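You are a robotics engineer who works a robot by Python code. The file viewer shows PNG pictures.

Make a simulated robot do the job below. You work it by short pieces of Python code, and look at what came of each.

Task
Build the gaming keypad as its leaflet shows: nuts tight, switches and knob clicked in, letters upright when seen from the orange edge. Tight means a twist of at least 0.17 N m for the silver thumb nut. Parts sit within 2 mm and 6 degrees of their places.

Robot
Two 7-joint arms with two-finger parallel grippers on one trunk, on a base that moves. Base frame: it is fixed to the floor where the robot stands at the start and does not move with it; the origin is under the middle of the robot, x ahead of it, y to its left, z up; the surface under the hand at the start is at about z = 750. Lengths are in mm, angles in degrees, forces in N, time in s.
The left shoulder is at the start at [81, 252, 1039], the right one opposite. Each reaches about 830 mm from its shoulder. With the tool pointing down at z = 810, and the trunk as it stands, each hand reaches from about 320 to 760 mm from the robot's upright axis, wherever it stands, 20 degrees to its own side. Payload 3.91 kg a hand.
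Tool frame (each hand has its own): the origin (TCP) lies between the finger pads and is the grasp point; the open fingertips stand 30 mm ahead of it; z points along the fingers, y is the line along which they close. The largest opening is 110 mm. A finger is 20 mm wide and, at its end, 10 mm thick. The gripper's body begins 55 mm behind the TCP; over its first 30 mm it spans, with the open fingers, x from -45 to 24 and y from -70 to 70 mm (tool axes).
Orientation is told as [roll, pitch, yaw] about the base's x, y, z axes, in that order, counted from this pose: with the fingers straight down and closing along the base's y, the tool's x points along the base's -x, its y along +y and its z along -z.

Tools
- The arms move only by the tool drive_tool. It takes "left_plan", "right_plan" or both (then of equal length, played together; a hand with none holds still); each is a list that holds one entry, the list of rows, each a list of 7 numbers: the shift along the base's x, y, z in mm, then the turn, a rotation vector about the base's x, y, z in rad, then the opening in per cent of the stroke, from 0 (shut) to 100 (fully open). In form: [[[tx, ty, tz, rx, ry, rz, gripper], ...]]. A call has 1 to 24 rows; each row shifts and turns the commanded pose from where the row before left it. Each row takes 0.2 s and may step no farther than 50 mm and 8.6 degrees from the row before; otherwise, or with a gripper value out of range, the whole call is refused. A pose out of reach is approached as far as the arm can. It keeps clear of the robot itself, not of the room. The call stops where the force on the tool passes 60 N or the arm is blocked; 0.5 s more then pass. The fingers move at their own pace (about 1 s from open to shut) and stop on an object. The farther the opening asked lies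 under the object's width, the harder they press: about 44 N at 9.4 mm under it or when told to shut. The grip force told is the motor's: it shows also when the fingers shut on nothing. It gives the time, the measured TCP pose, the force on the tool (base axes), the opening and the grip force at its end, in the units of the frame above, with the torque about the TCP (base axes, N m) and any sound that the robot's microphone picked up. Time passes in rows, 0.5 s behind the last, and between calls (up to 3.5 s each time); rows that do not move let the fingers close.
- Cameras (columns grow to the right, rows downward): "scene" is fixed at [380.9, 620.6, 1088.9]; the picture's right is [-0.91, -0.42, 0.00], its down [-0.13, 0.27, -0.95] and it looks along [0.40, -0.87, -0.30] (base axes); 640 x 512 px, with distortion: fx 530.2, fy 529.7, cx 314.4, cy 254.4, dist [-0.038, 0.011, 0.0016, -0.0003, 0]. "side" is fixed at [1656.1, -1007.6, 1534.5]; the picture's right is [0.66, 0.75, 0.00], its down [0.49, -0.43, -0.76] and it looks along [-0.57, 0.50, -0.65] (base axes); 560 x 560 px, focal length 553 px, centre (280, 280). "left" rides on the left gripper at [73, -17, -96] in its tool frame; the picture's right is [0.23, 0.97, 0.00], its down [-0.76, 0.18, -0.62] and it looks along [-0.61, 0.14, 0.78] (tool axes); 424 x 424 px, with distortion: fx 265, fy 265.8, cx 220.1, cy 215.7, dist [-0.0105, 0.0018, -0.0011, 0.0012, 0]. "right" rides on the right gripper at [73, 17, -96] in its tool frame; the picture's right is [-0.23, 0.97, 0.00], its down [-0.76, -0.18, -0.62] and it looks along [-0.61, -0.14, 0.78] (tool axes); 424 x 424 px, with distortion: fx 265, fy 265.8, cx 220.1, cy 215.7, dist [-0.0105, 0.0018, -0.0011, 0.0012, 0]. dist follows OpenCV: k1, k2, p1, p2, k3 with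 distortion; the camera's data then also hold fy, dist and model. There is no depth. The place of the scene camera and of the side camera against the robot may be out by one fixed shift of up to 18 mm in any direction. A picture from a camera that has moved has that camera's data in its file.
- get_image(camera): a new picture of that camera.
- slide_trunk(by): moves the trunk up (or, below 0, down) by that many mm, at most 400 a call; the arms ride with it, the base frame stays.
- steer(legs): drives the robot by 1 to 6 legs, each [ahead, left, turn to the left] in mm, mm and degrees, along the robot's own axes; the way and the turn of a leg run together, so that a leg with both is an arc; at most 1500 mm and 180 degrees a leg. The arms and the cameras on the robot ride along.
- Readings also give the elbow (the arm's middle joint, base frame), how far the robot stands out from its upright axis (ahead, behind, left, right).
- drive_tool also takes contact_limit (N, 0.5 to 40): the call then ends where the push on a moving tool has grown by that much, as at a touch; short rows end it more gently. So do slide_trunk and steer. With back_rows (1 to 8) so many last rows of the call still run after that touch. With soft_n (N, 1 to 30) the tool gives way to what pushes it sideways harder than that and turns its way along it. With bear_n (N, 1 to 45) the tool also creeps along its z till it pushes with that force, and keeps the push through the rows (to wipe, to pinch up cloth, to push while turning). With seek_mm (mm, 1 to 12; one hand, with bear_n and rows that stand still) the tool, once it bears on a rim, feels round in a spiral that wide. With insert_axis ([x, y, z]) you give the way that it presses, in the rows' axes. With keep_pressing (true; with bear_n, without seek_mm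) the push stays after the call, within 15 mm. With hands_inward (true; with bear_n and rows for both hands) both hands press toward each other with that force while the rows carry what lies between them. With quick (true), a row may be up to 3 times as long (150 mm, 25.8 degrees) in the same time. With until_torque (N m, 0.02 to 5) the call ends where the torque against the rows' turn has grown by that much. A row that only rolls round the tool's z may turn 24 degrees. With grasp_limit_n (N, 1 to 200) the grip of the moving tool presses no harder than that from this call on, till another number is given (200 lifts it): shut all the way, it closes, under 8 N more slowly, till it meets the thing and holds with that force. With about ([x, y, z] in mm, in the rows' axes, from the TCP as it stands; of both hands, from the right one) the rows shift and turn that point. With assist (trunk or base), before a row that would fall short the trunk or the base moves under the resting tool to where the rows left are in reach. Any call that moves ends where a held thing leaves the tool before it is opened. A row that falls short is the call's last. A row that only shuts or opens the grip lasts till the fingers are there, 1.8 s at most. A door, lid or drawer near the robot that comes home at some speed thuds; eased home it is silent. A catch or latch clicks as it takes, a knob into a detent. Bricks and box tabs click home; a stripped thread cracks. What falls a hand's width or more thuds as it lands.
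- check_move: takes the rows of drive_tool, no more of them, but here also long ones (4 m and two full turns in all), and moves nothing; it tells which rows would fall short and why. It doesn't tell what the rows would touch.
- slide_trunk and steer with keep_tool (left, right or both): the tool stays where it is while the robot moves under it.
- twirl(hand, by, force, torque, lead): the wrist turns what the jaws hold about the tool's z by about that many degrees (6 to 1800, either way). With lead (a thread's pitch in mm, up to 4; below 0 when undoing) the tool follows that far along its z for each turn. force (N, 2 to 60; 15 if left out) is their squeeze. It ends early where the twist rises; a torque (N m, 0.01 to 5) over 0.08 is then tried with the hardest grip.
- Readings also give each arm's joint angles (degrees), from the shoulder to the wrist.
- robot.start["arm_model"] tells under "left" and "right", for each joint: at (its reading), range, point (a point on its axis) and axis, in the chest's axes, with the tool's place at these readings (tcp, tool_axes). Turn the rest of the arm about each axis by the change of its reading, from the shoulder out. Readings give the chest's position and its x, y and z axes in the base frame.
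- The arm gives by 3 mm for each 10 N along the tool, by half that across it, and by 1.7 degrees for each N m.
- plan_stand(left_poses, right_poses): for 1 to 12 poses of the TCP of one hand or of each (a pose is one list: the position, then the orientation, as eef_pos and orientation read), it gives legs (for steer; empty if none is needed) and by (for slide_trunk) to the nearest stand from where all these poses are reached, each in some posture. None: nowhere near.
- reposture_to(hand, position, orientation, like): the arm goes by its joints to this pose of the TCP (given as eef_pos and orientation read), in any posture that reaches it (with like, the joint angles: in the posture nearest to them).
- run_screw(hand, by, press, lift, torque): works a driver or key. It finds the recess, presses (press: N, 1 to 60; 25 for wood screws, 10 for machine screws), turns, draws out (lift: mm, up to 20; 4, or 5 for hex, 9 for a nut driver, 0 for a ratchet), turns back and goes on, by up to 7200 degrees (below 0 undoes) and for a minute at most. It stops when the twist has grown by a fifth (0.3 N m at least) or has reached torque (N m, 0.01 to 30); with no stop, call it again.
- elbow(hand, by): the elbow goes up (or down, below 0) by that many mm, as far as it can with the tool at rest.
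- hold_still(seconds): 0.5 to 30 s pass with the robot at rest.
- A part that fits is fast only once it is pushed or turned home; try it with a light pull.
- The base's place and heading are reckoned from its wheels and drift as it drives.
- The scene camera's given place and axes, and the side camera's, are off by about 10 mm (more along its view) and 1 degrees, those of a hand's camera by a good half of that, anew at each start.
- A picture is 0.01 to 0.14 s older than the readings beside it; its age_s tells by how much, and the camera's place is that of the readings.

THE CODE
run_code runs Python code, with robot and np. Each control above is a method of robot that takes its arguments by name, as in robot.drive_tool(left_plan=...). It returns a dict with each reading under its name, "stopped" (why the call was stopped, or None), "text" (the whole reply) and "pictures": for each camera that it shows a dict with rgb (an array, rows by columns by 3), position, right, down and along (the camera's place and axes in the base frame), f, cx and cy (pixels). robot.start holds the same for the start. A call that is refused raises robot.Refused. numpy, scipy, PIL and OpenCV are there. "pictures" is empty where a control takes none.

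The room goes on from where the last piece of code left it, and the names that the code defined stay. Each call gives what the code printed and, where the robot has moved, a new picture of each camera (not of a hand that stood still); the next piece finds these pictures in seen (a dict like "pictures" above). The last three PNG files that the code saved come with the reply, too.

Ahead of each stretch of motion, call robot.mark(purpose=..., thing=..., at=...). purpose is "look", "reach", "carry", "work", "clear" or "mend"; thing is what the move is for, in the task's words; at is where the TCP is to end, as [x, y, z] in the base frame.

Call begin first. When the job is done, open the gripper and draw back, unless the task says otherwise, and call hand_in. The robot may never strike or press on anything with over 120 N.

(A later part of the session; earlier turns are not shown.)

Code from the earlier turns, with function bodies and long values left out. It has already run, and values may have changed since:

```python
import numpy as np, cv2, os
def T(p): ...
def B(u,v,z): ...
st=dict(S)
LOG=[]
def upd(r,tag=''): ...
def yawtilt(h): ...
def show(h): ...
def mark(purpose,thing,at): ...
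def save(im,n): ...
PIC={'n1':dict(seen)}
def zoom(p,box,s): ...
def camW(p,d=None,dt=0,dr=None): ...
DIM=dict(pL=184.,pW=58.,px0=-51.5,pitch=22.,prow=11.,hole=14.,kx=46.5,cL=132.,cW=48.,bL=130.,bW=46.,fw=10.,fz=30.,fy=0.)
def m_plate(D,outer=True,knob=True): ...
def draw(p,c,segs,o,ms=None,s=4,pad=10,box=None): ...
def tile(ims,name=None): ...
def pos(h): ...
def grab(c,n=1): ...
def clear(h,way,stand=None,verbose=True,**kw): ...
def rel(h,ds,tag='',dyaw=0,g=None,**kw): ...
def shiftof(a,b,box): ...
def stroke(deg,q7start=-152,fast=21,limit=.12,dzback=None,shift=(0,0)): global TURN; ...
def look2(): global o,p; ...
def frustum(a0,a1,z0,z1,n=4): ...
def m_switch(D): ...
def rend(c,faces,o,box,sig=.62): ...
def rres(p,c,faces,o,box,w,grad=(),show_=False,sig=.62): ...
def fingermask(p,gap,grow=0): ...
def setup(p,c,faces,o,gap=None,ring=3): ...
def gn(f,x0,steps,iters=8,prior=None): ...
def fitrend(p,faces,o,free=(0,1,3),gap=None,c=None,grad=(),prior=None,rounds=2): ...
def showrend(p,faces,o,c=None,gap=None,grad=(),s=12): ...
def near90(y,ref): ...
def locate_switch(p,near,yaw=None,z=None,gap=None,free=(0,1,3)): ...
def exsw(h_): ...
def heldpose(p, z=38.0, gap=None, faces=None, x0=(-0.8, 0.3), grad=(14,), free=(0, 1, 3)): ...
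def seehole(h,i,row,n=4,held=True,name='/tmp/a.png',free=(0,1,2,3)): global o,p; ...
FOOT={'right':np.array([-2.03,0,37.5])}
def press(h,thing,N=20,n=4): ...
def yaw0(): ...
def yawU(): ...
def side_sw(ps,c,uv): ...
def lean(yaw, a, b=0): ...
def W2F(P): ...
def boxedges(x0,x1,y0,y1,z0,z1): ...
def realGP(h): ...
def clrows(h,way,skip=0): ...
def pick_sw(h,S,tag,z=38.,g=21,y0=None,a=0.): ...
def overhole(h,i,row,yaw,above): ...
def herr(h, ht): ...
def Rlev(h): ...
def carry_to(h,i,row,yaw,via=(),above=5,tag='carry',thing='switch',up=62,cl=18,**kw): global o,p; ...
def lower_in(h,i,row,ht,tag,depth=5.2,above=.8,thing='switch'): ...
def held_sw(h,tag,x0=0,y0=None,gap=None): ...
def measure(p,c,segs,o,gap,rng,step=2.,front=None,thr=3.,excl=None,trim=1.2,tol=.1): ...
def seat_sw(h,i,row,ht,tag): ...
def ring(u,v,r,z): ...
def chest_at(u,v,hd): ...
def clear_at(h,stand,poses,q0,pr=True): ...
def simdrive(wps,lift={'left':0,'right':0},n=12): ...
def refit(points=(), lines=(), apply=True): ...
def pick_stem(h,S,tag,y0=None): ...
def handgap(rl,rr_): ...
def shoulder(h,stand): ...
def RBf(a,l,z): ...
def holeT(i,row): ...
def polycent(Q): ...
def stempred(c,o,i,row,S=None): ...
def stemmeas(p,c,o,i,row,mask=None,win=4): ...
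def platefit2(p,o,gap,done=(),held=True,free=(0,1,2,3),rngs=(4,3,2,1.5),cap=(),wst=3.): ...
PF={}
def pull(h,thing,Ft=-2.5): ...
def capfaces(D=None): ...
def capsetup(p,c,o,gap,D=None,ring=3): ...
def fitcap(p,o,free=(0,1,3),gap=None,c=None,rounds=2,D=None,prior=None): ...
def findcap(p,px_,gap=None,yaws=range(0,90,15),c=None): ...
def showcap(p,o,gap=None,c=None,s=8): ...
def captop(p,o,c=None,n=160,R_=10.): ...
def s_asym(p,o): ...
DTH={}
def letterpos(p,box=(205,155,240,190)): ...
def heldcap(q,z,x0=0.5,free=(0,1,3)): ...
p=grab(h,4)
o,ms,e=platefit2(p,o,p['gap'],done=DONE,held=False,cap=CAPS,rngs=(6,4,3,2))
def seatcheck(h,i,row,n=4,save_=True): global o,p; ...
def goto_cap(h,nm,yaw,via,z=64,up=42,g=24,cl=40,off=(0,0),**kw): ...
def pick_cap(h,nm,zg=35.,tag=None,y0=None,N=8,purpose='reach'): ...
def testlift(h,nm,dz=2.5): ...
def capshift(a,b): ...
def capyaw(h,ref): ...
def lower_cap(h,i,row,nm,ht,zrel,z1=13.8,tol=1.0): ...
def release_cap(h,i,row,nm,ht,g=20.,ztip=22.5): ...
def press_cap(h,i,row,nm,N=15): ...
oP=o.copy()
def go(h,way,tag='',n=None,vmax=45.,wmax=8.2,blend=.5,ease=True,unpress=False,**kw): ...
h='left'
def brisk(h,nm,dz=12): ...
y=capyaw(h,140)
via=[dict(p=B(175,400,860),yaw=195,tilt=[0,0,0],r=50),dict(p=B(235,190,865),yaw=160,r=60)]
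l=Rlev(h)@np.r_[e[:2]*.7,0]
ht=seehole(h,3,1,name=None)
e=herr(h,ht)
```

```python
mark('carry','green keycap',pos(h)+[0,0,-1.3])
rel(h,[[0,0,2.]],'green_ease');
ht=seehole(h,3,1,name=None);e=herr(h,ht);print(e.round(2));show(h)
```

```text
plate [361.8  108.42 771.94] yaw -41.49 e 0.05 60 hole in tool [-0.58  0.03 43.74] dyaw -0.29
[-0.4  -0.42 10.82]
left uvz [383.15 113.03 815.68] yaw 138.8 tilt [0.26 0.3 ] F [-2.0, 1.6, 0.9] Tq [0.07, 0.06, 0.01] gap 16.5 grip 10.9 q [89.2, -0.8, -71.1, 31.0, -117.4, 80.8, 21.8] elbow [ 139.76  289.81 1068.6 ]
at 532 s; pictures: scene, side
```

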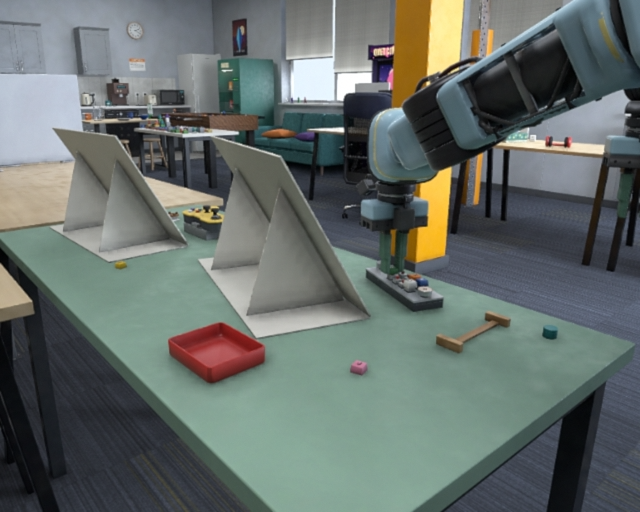

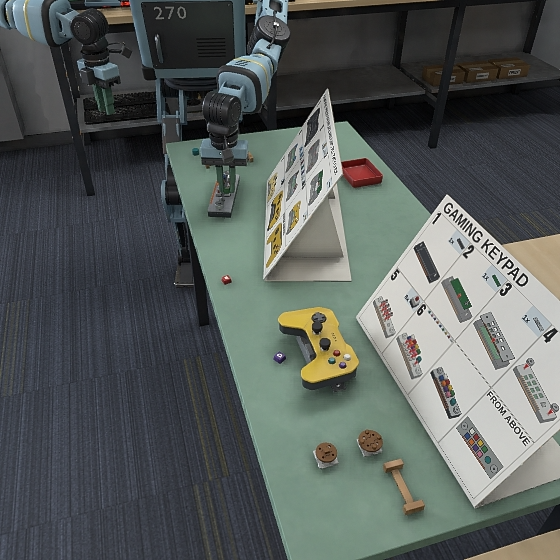

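```python
r=upd(robot.hold_still(seconds=.6),'hold');show(h)
ht=seehole(h,3,1,name=None);e=herr(h,ht);print(e.round(2),capshift(PIC['green_held'],p).round(2))
for t,r in LOG[-7:]:
    print('%-14s t %.1f uvz %s gap %.1f grip %.1f F %s ori %s mean %s chest %s %s'%(t,r['time_s'],T(r['left_eef_pos']),r['left_finger_gap'],r['left_grip_force'],r['left_force'],r['left_orientation'],r.get('left_mean force'),r['chest position'],r['left_joint angles']))
print(LOG[-2][1]['text'][-400:])
s2=grab('scene',6)
tile([zoom(p,(150,100,310,240),5),zoom(s2,(360,230,450,310),8)],'/tmp/a.png')
```

```text
left uvz [383.15 113.03 815.68] yaw 138.7 tilt [0.2  0.23] F [0.2, -0.1, 0.2] Tq [0.02, 0.0, -0.02] gap 16.5 grip 11.2 q [89.3, -0.8, -71.1, 31.1, -117.4, 80.8, 21.8] elbow [ 139.76  289.81 1068.6 ]
plate [361.98 109.21 771.04] yaw -41.55 e 0.04 59 hole in tool [-1.11 -0.71 44.66] dyaw -0.25
[-0.94 -1.16 11.74] [0.   0.   0.87]
green_lift     t 526.0 uvz [172.92 518.72 793.6 ] gap 16.5 grip 11.1 F [0.2, -0.3, 0.9] ori [0.3, 0.3, -143.2] mean None chest [101.5, -16.1, 1194.8] [45.7, 79.8, -54.6, 111.5, -111.5, 66.1, 102.1]
green_over     t 529.2 uvz [382.45 114.57 823.6 ] gap 16.5 grip 10.9 F [0.0, 0.6, -0.2] ori [0.0, -0.2, 138.7] mean None chest [100.4, -16.2, 1192.9] [89.3, 0.9, -71.0, 34.5, -117.4, 82.2, 23.2]
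green_low      t 529.9 uvz [383.3  112.97 817.5 ] gap 16.5 grip 10.6 F [0.3, -0.4, 0.1] ori [-0.1, -0.1, 138.7] mean None chest [100.3, -16.5, 1192.9] [89.1, 0.5, -71.1, 33.6, -117.5, 81.4, 22.9]
green_in       t 531.5 uvz [383.28 112.75 815.  ] gap 16.5 grip 11.1 F [1.0, 0.7, 0.8] ori [-0.1, -0.1, 138.7] mean None chest [100.2, -16.4, 1192.9] [89.1, -0.4, -71.1, 31.7, -117.5, 80.8, 22.1]
green_in2      t 532.0 uvz [383.38 112.79 815.  ] gap 16.5 grip 10.8 F [-0.6, -0.3, 1.4] ori [-0.1, -0.1, 138.7] mean None chest [100.1, -16.3, 1193.0] [89.1, -0.5, -71.1, 31.6, -117.4, 80.8, 22.1]
green_ease     t 532.5 uvz [383.34 112.88 814.8 ] gap 16.5 grip 10.9 F [-2.0, 1.6, 0.9] ori [0.0, -0.4, 138.8] mean None chest [100.1, -16.2, 1192.9] [89.2, -0.8, -71.1, 31.0, -117.4, 80.8, 21.8]
hold           t 533.1 uvz [383.56 112.32 815.4 ] gap 16.5 grip 11.2 F [0.2, -0.1, 0.2] ori [0.0, -0.3, 138.7] mean [-1.19, 1.67, 1.1] chest [100.1, -16.3, 1192.9] [89.3, -0.8, -71.1, 31.1, -117.4, 80.8, 21.8]
5]
right_elbow: [22.8, -569.4, 1154.7]
left joints allow a turn about the tool's z of: [190.0, -150.0]
trunk travel left (down, up): [-445.0, 70.0]
robot x, y, heading: [72.8, -1.4, -32.7]
stands out: [735.0, 280.0, 313.0, 570.0]
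chest position: [100.1, -16.2, 1192.9]
chest axes: [[0.7841, -0.5021, -0.3649], [0.5393, 0.8421, -0.0001], [0.3073, -0.1967, 0.9311]]
stops so far: 4, the hardest at 91 N
at 533 s; pictures: scene, side, a.png
```

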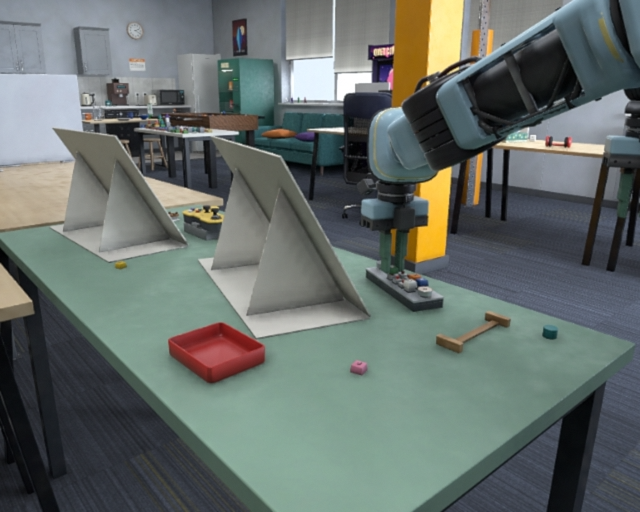

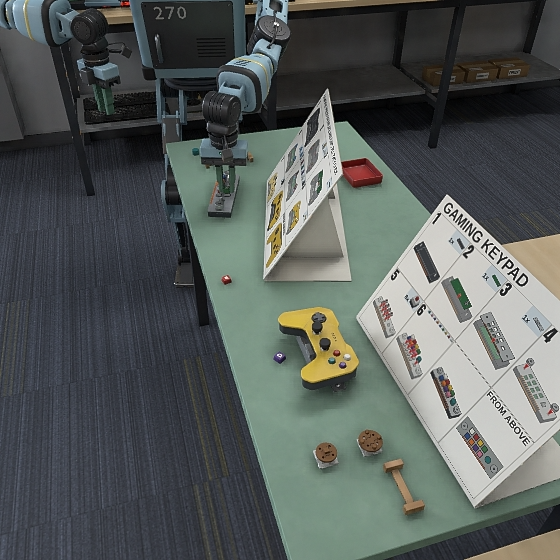

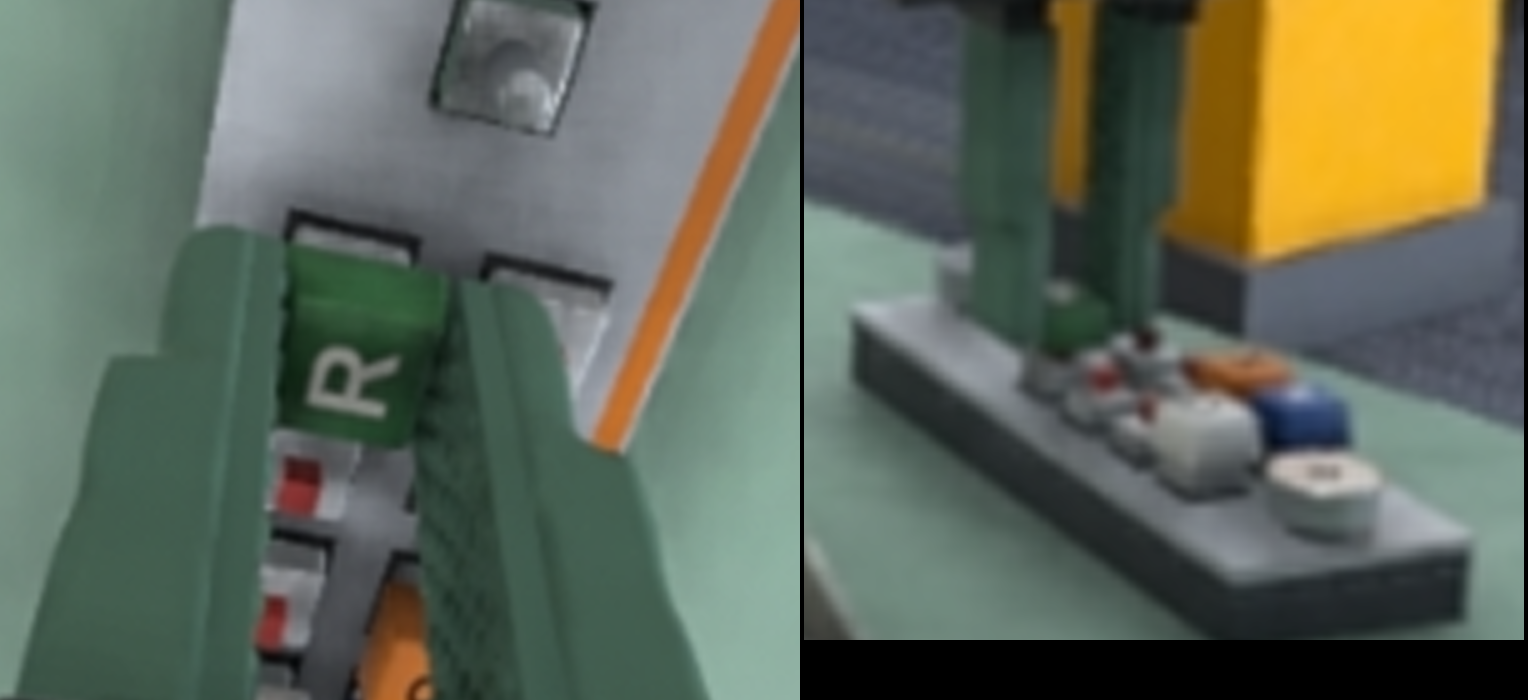

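```python
l=Rlev(h)@np.r_[e[:2]*.85,0]
mark('carry','green keycap',pos(h)+l+[0,0,-2])
rel(h,[l,[0,0,0],[0,0,0]],'green_fix');show(h)
ht=seehole(h,3,1,name=None);e=herr(h,ht);print(e.round(2))
```

```text
left uvz [383.15 114.2  815.51] yaw 138.7 tilt [0.13 0.15] F [0.3, 0.6, -0.3] Tq [0.0, -0.04, 0.01] gap 16.5 grip 10.4 q [89.1, -0.1, -71.1, 32.3, -117.4, 80.9, 22.3] elbow [ 143.36  293.74 1066.8 ]
plate [361.69 108.53 770.83] yaw -41.62 e 0.06 60 hole in tool [-0.49  1.09 44.56] dyaw -0.32
[-0.31  0.64 11.64]
at 534 s; pictures: scene, side
```

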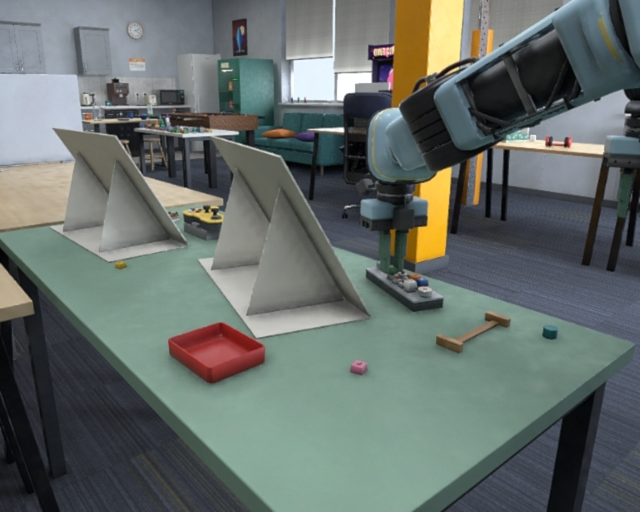

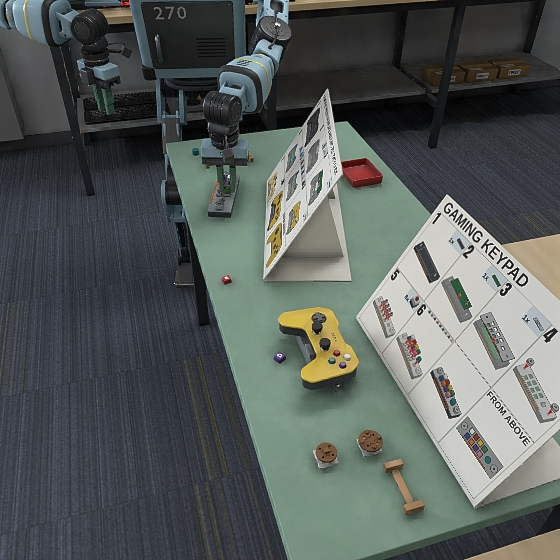

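```python
l=Rlev(h)@np.r_[-.2,.15,0]
r=rel(h,[l+[0,0,-.4],[0,0,-.9],[0,0,-.9],[0,0,0]],'green_in3',contact_limit=2.5);show(h)
ht=seehole(h,3,1,name=None);e=herr(h,ht);print(e.round(2),capshift(PIC['green_held'],p).round(2))
if e[2]<10.3 and st[h+'_force'][2]<2: out=release_cap(h,3,1,'green',ht)
```

```text
left uvz [383.04 114.   813.16] yaw 138.7 tilt [0.2  0.23] F [0.3, -0.4, 0.0] Tq [0.0, 0.02, 0.0] gap 16.5 grip 11.0 q [89.0, -0.5, -71.2, 31.4, -117.4, 80.5, 21.9] elbow [ 140.5   291.19 1069.3 ]
plate [361.95 109.   771.53] yaw -41.57 e 0.05 58 hole in tool [-0.37  0.44 41.52] dyaw -0.27
[-0.2  -0.01  8.6 ] [0.   0.   0.89]
left uvz [383.29 113.93 824.05] yaw 138.3 tilt [0.2  0.22] F [0.1, -0.3, -0.5] Tq [0.0, -0.01, -0.01] gap 19.8 grip 0.0 q [89.7, 0.3, -71.1, 33.5, -117.2, 81.9, 22.4] elbow [ 143.51  292.83 1070.2 ]
plate [361.52 109.3  771.44] -41.55 cap vs hole [-0.17  0.5   8.09  0.99  8.63] stems 1 hole in tool [-1.26  0.28 52.62]
at 536 s; pictures: scene, left, side, a.png
```

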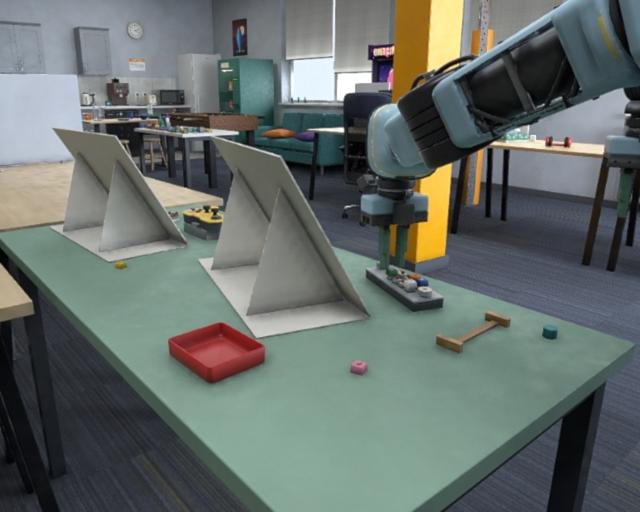

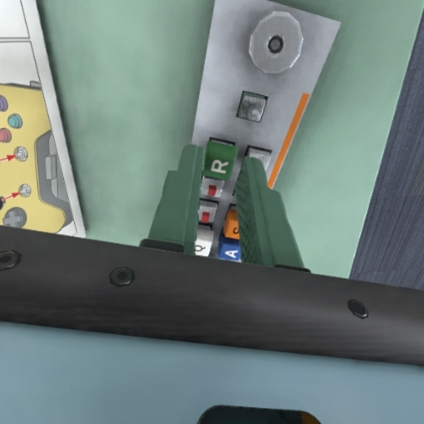

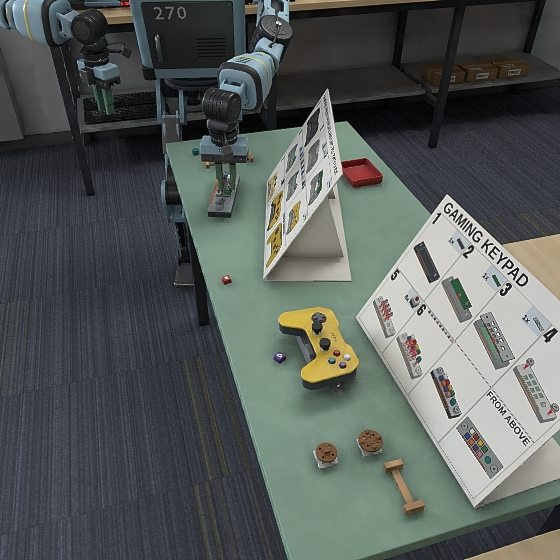

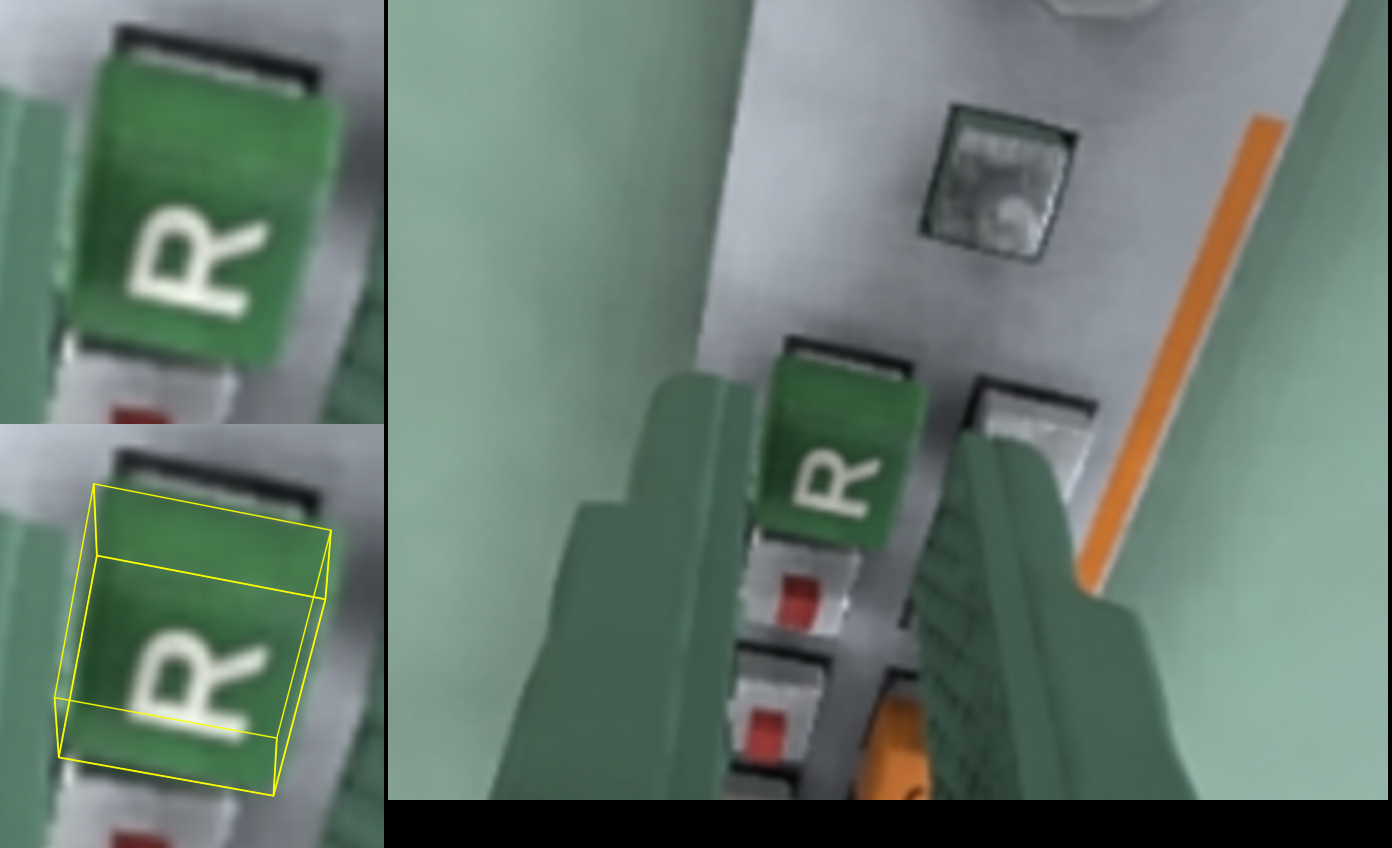

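```python
PIC['green_rel']=p;o_rel=o.copy()
top=press_cap(h,3,1,'green')
for t,r in LOG[-2:]: print(t,T(r['left_eef_pos']),r['left_force'],r.get('left_mean force'))
save(zoom(p,(130,70,350,260),5),'/tmp/a.png')
```

```text
left uvz [384.06 113.5  819.41] yaw 138.6 tilt [0.21 0.08] F [-2.4, 4.5, 14.5] Tq [0.13, 0.07, 0.0] gap 3.1 grip 0.0 q [89.5, -0.3, -71.3, 31.9, -117.2, 81.2, 22.0] elbow [ 143.45  291.62 1072.6 ]
plate [360.61 109.24 771.03] yaw -41.53 e 0.08 64 hole in tool [-2.73  0.69 48.02] dyaw -0.13
cap top above plate 18.02 snap False
green_shut [384.03 113.05 820.9 ] [0.6, 0.4, 0.1] None
press [384.06 113.49 819.4 ] [-2.4, 4.5, 14.5] [-1.41, 2.94, 13.12]
at 539 s; pictures: scene, left, side, a.png
```

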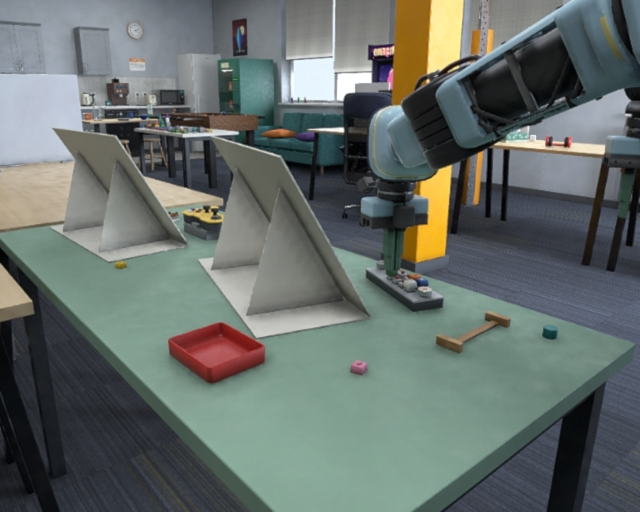

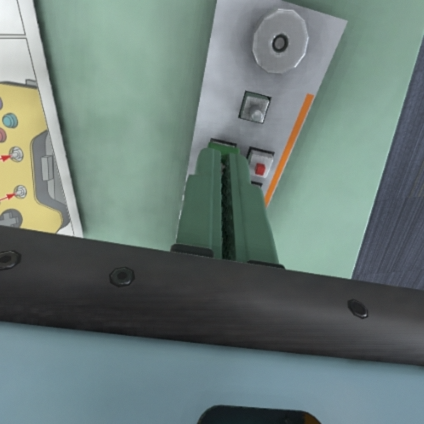

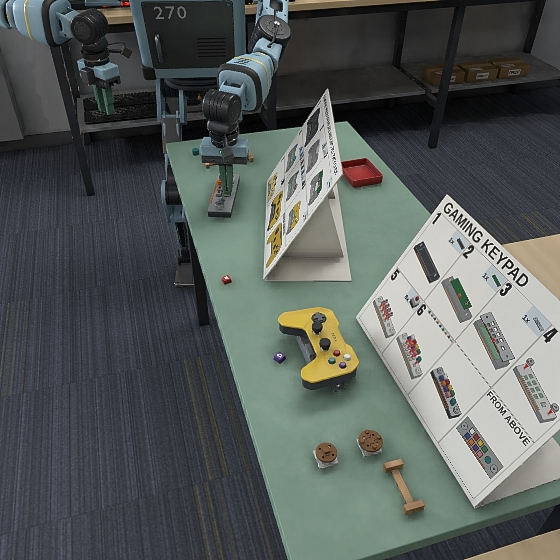

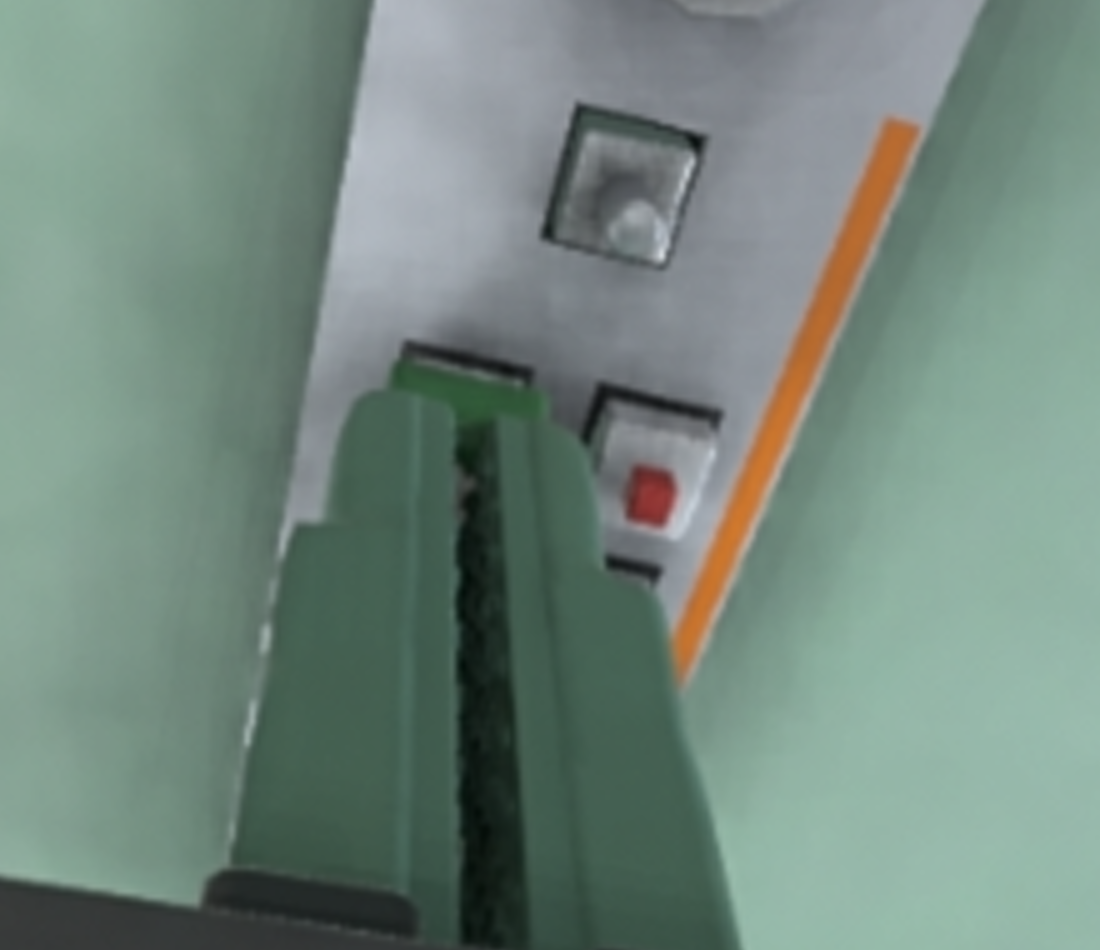

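```python
oP[:]=o;oP[:2]=B(362.3,108.6,0)[:2]
FOOT[h]=np.array([0,.45,33.]);P=overhole(h,3,-1,48.5,10)
clear(h,[dict(d=[0,0,20]),dict(p=P,yaw=48.5)])
via=[dict(p=B(240,190,860),yaw=112,tilt=[0,0,0],g=24,r=60)]
goto_cap(h,'pink',89.7,via,z=60,up=30,unpress=True)
```

```text
left clearance {'upper': (180, 0), 'elbow': (171, 0), 'fore': (131, 0), 'wrist': (134, 0), 'body': (96, 0), 'fing': (99, 0)} of 13 ik err 0.0 q [91.0, -4.0, -77.0, 26.0, -112.0, 78.0, -68.0] elbow [ 135.  268. 1078.]
left clearance {'upper': (157, 1), 'elbow': (148, 1), 'fore': (102, 6), 'wrist': (80, 6), 'body': (48, 6), 'fing': (69, 5)} of 10 ik err 0.0 q [73.0, 60.0, -77.0, 112.0, -115.0, 78.0, -6.0] elbow [  41.  622. 1075.]
every row is in reach
left uvz [202.5  368.44 809.05] yaw 89.7 tilt [-0.  -0.2] F [-0.1, -0.4, 0.1] Tq [0.06, 0.01, 0.01] gap 24.0 grip 0.1 q [72.2, 60.4, -75.8, 112.4, -115.5, 78.6, -5.4] elbow [  40.94  619.42 1068.6 ]
[201.94 370.62 749.5 ] table theta 19.6 e 3.4 [-1.59  0.43 59.77]
at 542 s; pictures: scene, left, side, a.png
```

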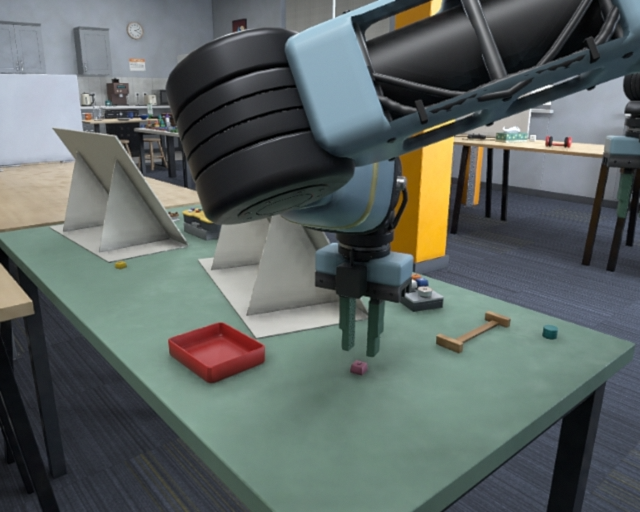

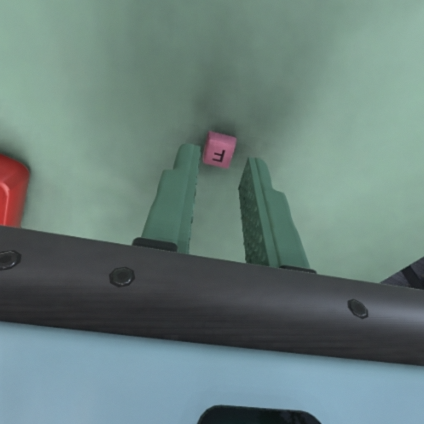

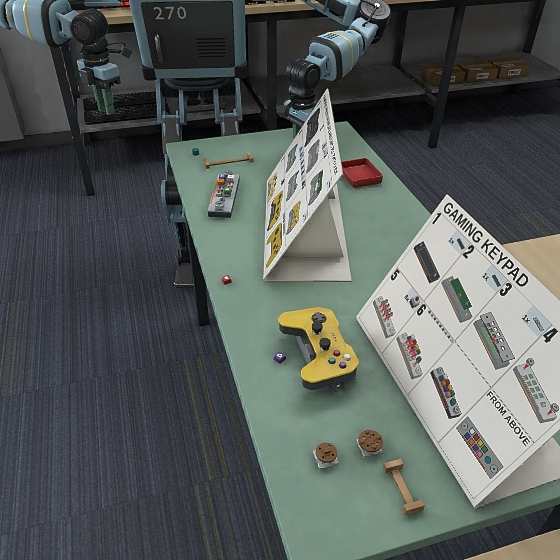

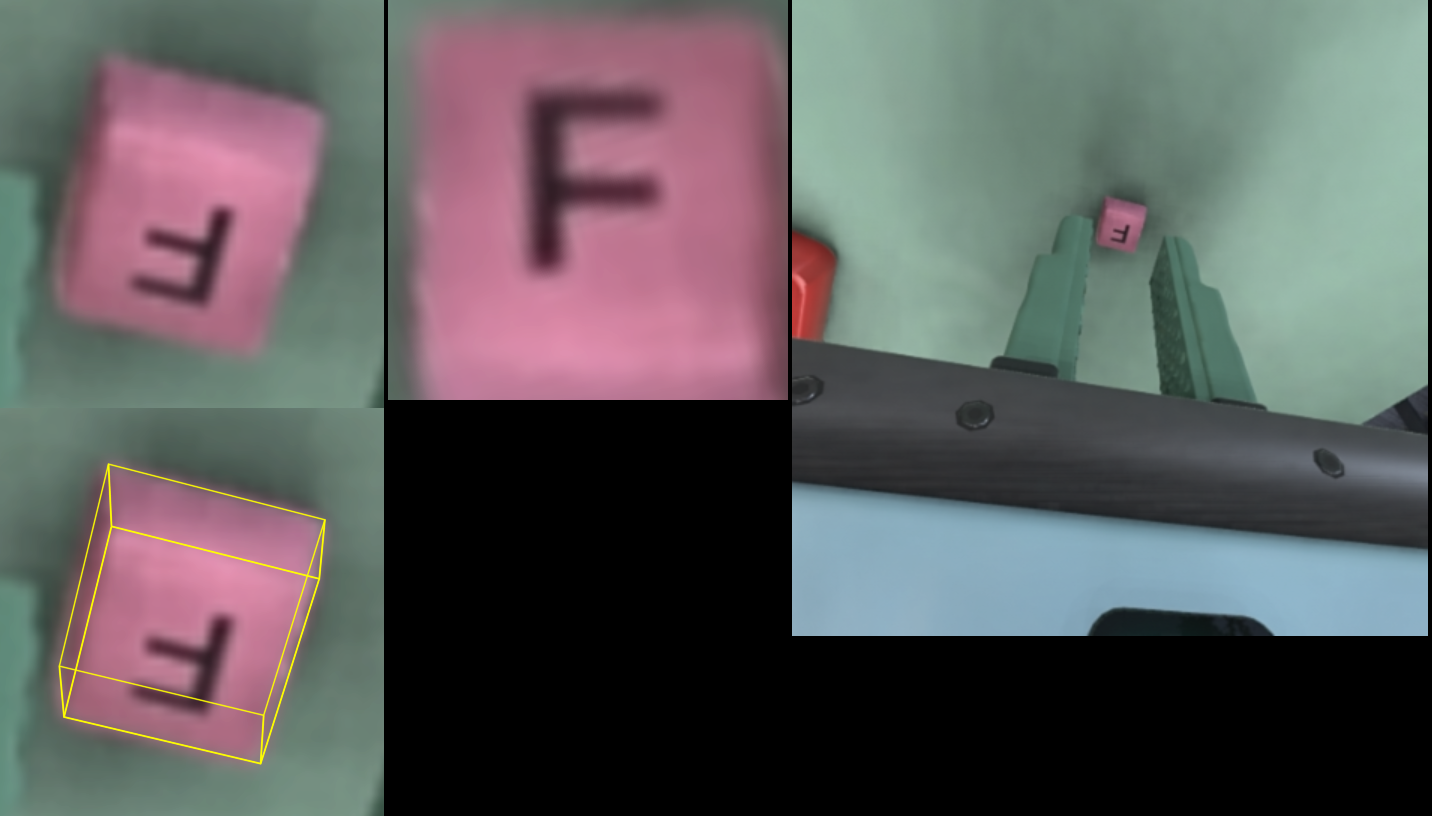

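```python
f=pick_cap(h,'pink',zg=33.2);print(f,DTH)
if f is not None: print(brisk(h,'pink'))
```

```text
in tool [ 0.77  0.34 32.71] free z [-0.38  0.69 35.31] dyaw 1.9 F [0.4, 0.0, 0.2]
left uvz [201.56 371.6  783.69] yaw 87.6 tilt [-0.09  0.2 ] F [-1.0, 0.7, 3.4] Tq [0.0, 0.07, 0.0] gap 16.5 grip 9.8 q [70.1, 59.4, -76.8, 109.5, -117.2, 75.5, -8.5] elbow [  39.53  620.25 1063.1 ]
held [ 0.62  0.08 32.71  3.04]
[ 0.77  0.45 32.71] {'left': np.float64(-90.0)}
left uvz [200.62 369.94 795.11] yaw 87.6 tilt [-0.1  0.1] F [0.6, -0.2, 0.4] Tq [-0.01, 0.0, -0.02] gap 16.5 grip 9.9 q [70.9, 60.1, -76.2, 111.1, -116.3, 76.9, -8.2] elbow [  38.95  624.12 1067.3 ]
shift [0.   0.   0.98] gap 16.5 16.5
True
at 544 s; pictures: scene, left, side, a.png
```

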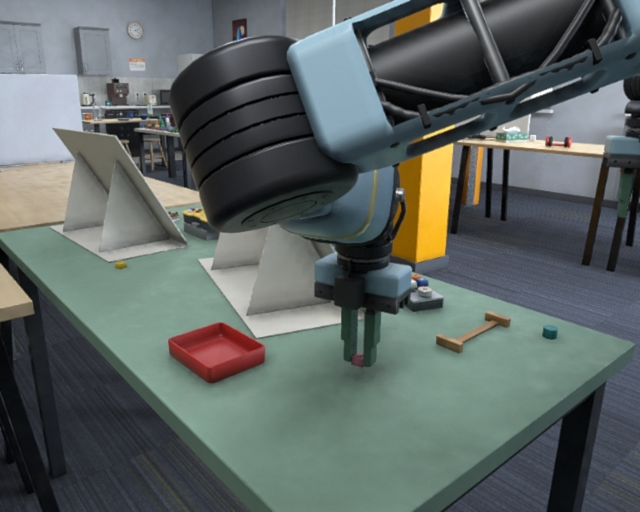

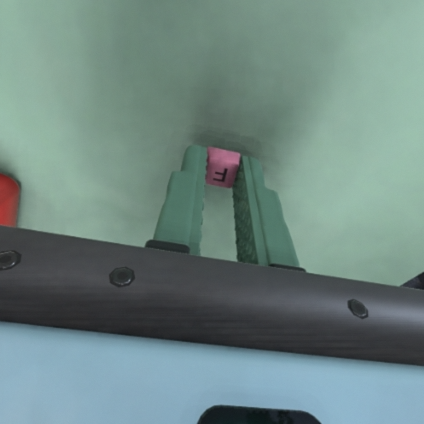

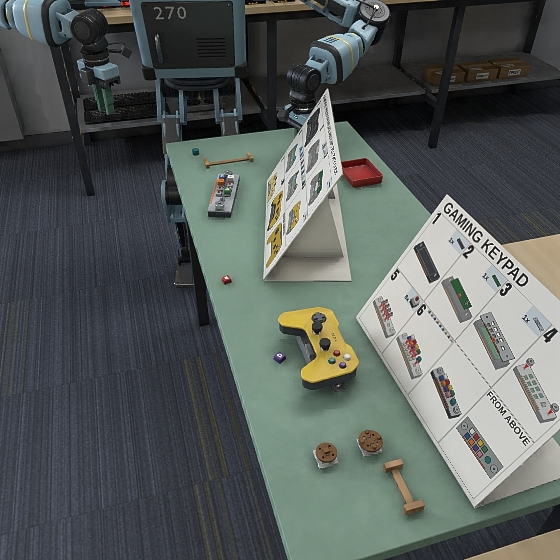

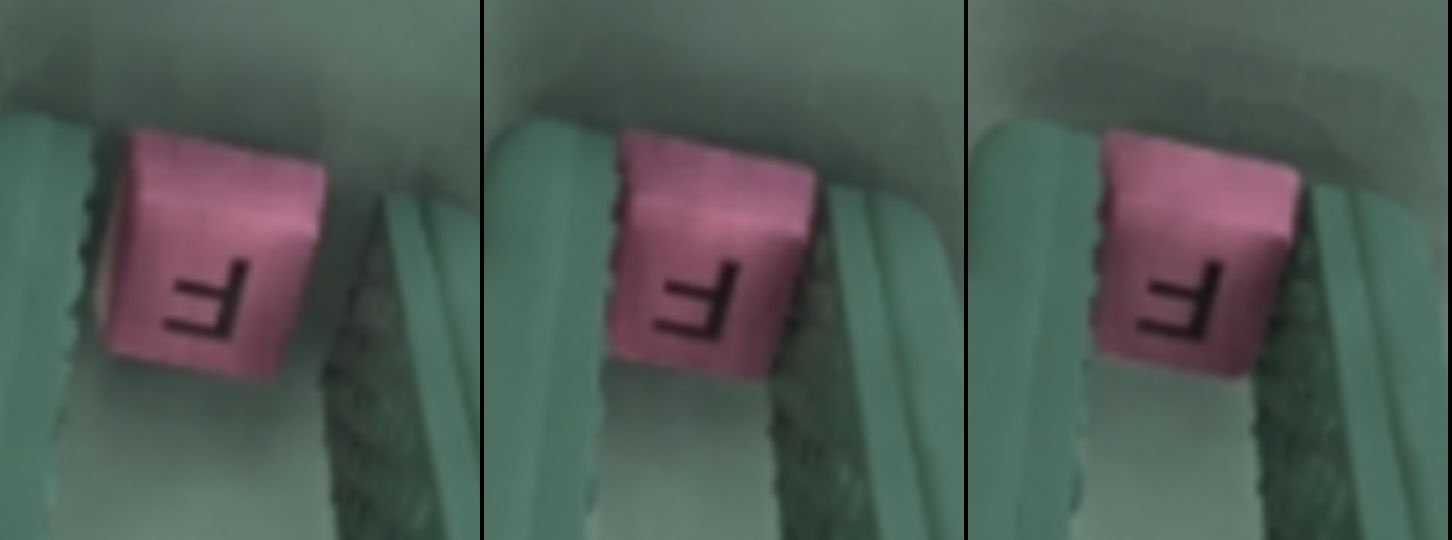

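```python
FOOT[h]=np.array([.2,.45,33.7]);y=capyaw(h,48);print(y)
via=[dict(p=B(225,185,860),yaw=66,tilt=[0,0,0],r=60)]
ht=carry_to(h,3,-1,y,via=via,above=19,tag='pink_over',thing='pink keycap',up=35,cl=35)
print(capshift(PIC['pink_held'],p).round(2),PF['stems'],PF['sd'].round(2))
save(draw(p,camW(p),m_plate(DIM),o,None,s=3,box=(20,40,424,260)),'/tmp/b.png')
```

```text
48.469396284588335
left clearance {'upper': (154, 7), 'elbow': (145, 7), 'fore': (108, 2), 'wrist': (85, 1), 'body': (60, 2), 'fing': (91, 3)} of 11 ik err 0.0 q [92.0, -2.0, -79.0, 32.0, -110.0, 79.0, -65.0] elbow [ 142.  282. 1080.]
every row is in reach
left uvz [375.29  93.53 825.43] yaw 48.9 tilt [ 0.01 -0.14] F [-0.8, 0.1, -0.3] Tq [-0.02, 0.0, 0.01] gap 16.5 grip 9.4 q [91.9, -0.6, -79.4, 34.6, -110.1, 79.9, -63.4] elbow [ 143.9   288.35 1082.  ]
plate [362.39 108.6  770.  ] yaw -41.33 e 0.06 56 hole in tool [ 1.65 -0.47 55.09] dyaw -0.23
err [ 1.45 -0.92 21.39]
[ 0.  -0.6  0.9] 0 [0.06 0.06 0.07 0.04]
at 547 s; pictures: scene, left, side, a.png, b.png
```

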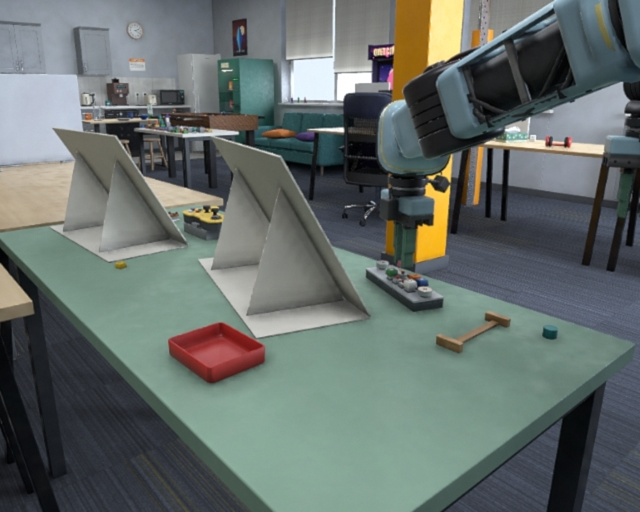

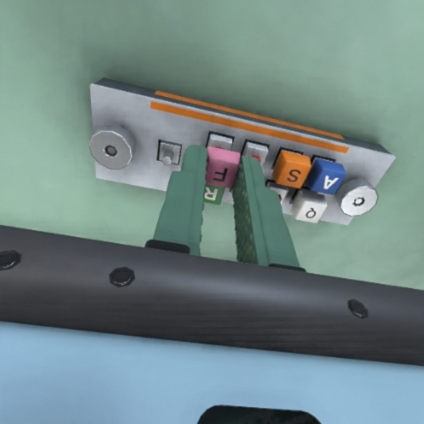

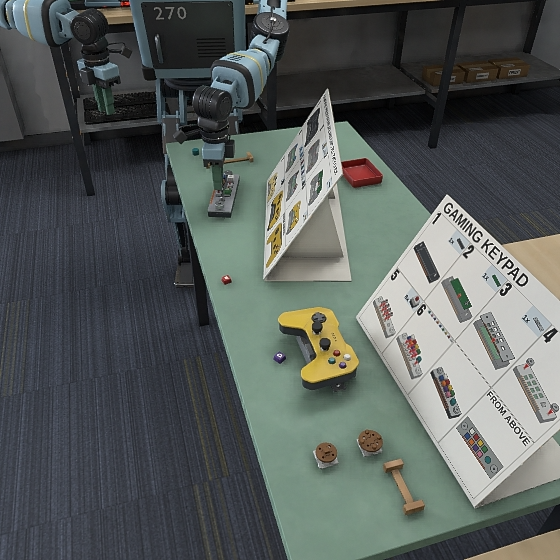

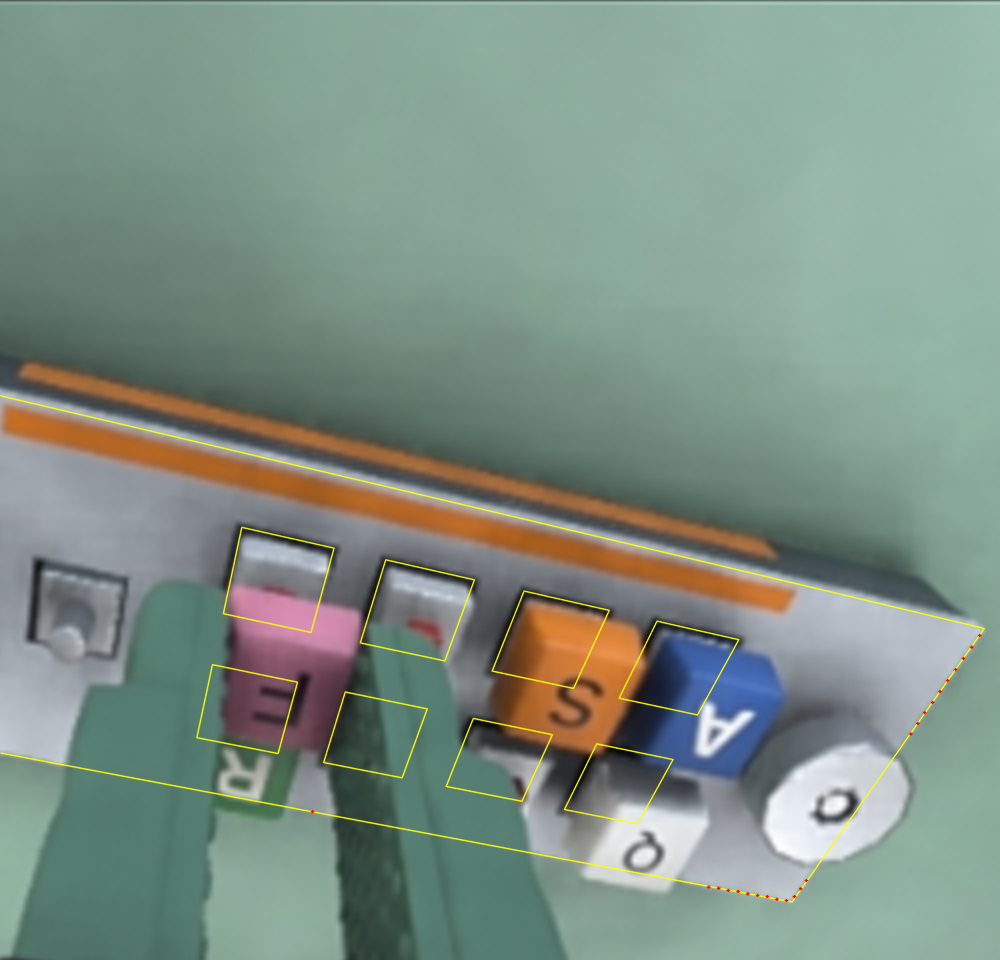

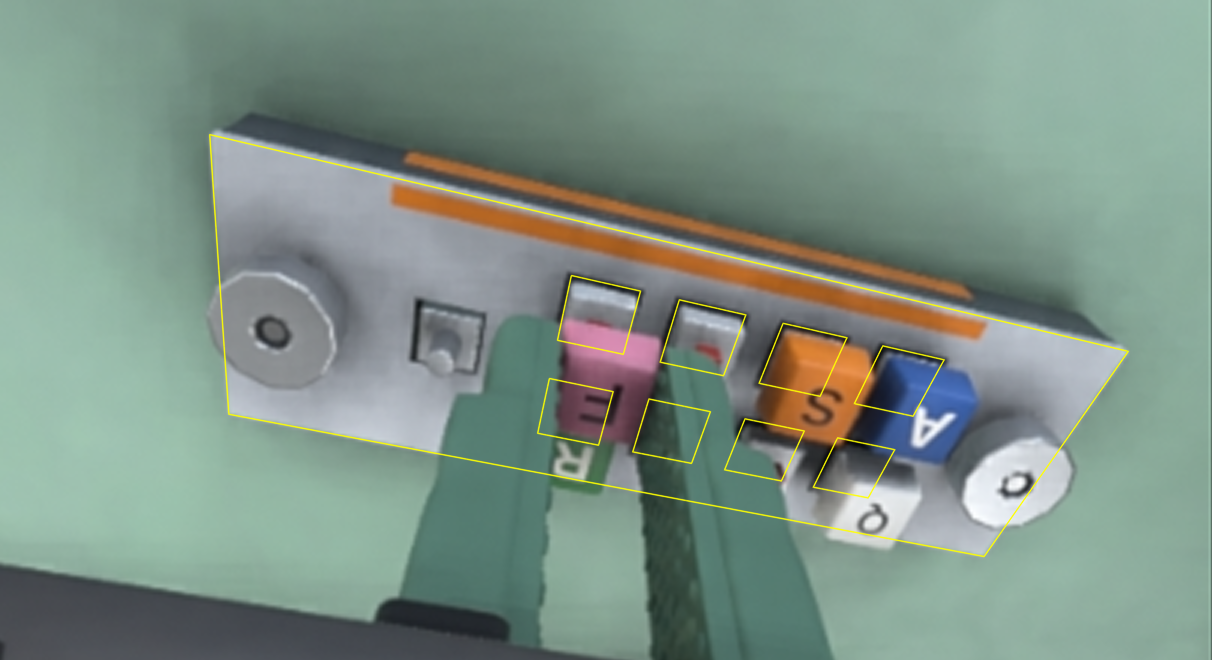

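```python
def near_stem(h,i,row,nm,ht,z1=12.8,k=.85,settle=2):
    e=herr(h,ht);dy=((o[3]-yawtilt(h)[0]+45)%90)-45
    mark('carry',nm+' keycap',pos(h)+Rlev(h)@(e-[0,0,9.5]))
    m=Rlev(h)@np.r_[e[:2]*k,e[2]-z1]
    rel(h,([m*.6,m*.4] if e[2]-z1>2 else [m])+[[0,0,0]]*settle,nm+'_low',dyaw=dy if abs(dy)>.7 else 0);show(h)
    ht=seehole(h,i,row,name=None);e=herr(h,ht);print('err',e.round(2),PF['stems'],PF['sd'].round(2));return ht
def onto_stem(h,i,row,nm,ht,zrel=9.4,k=.5):
    e=herr(h,ht);l=Rlev(h)@np.r_[e[:2]*k,0];dz=e[2]-zrel;n=max(1,int(np.ceil((dz-.4)/1.2)))
    rel(h,[l+[0,0,-.4]]+[[0,0,-(dz-.4)/n]]*n+[[0,0,0]],nm+'_in',contact_limit=2.5);show(h)
    ht=seehole(h,i,row,name=None);print('err',herr(h,ht).round(2),'cap shift',capshift(PIC[nm+'_held'],p).round(2));return ht
ht=near_stem(h,3,-1,'pink',ht)
if np.linalg.norm(herr(h,ht)[:2])<.6: ht=onto_stem(h,3,-1,'pink',ht)
```

```text
left uvz [375.41  91.9  816.4 ] yaw 48.9 tilt [ 0.01 -0.14] F [-0.1, 0.8, 0.9] Tq [-0.01, 0.05, -0.01] gap 16.5 grip 9.4 q [91.5, -2.5, -79.5, 30.6, -110.1, 78.4, -65.3] elbow [ 140.77  279.77 1079.  ]
plate [361.56 108.43 770.96] yaw -41.39 e 0.05 54 hole in tool [ 0.51  1.27 45.28] dyaw -0.29
err [ 0.31  0.82 11.58] 0 [0.06 0.06 0.06 0.04]
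at 548 s; pictures: scene, left, side
```

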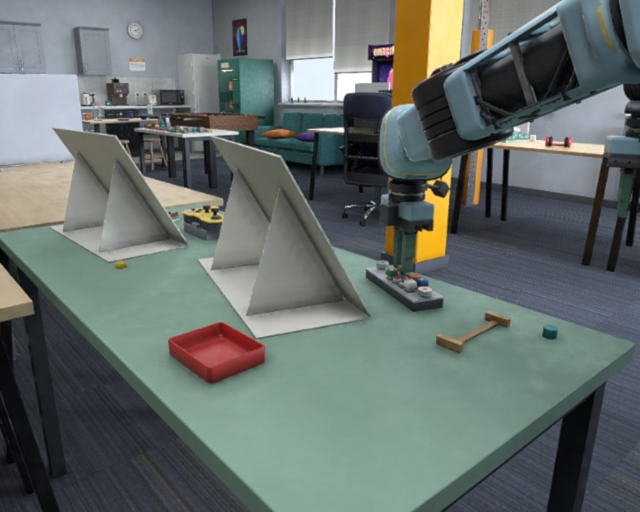

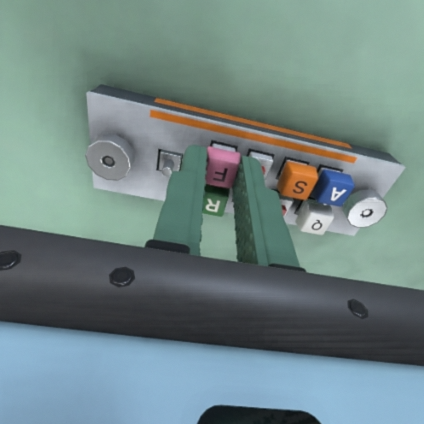

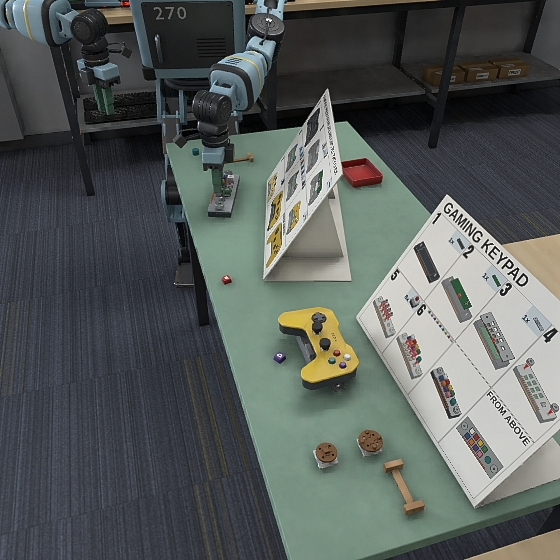

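```python
ht=onto_stem(h,3,-1,'pink',ht,zrel=9.3,k=.5);e=herr(h,ht)
if e[2]<10.3 and st[h+'_force'][2]<2: out=release_cap(h,3,-1,'pink',ht)
```

```text
STOPPED: stopped in row 4 (left hand): the force on the tool changed by as much as was asked; the commanded pose now lies on the row's line, as far along as the tool got
left uvz [375.84  91.56 815.99] yaw 48.9 tilt [ 0.15 -0.13] F [0.3, 0.4, 0.6] Tq [0.03, 0.02, -0.01] gap 16.5 grip 9.4 q [91.4, -2.3, -79.6, 30.9, -110.1, 78.4, -65.0] elbow [ 141.4   277.11 1075.3 ]
plate [362.44 108.32 770.86] yaw -41.49 e 0.06 55 hole in tool [ 0.74  0.84 44.61] dyaw -0.39
err [ 0.54  0.39 10.91] cap shift [ 0.  -0.6  0.9]
at 549 s; pictures: scene, side
```

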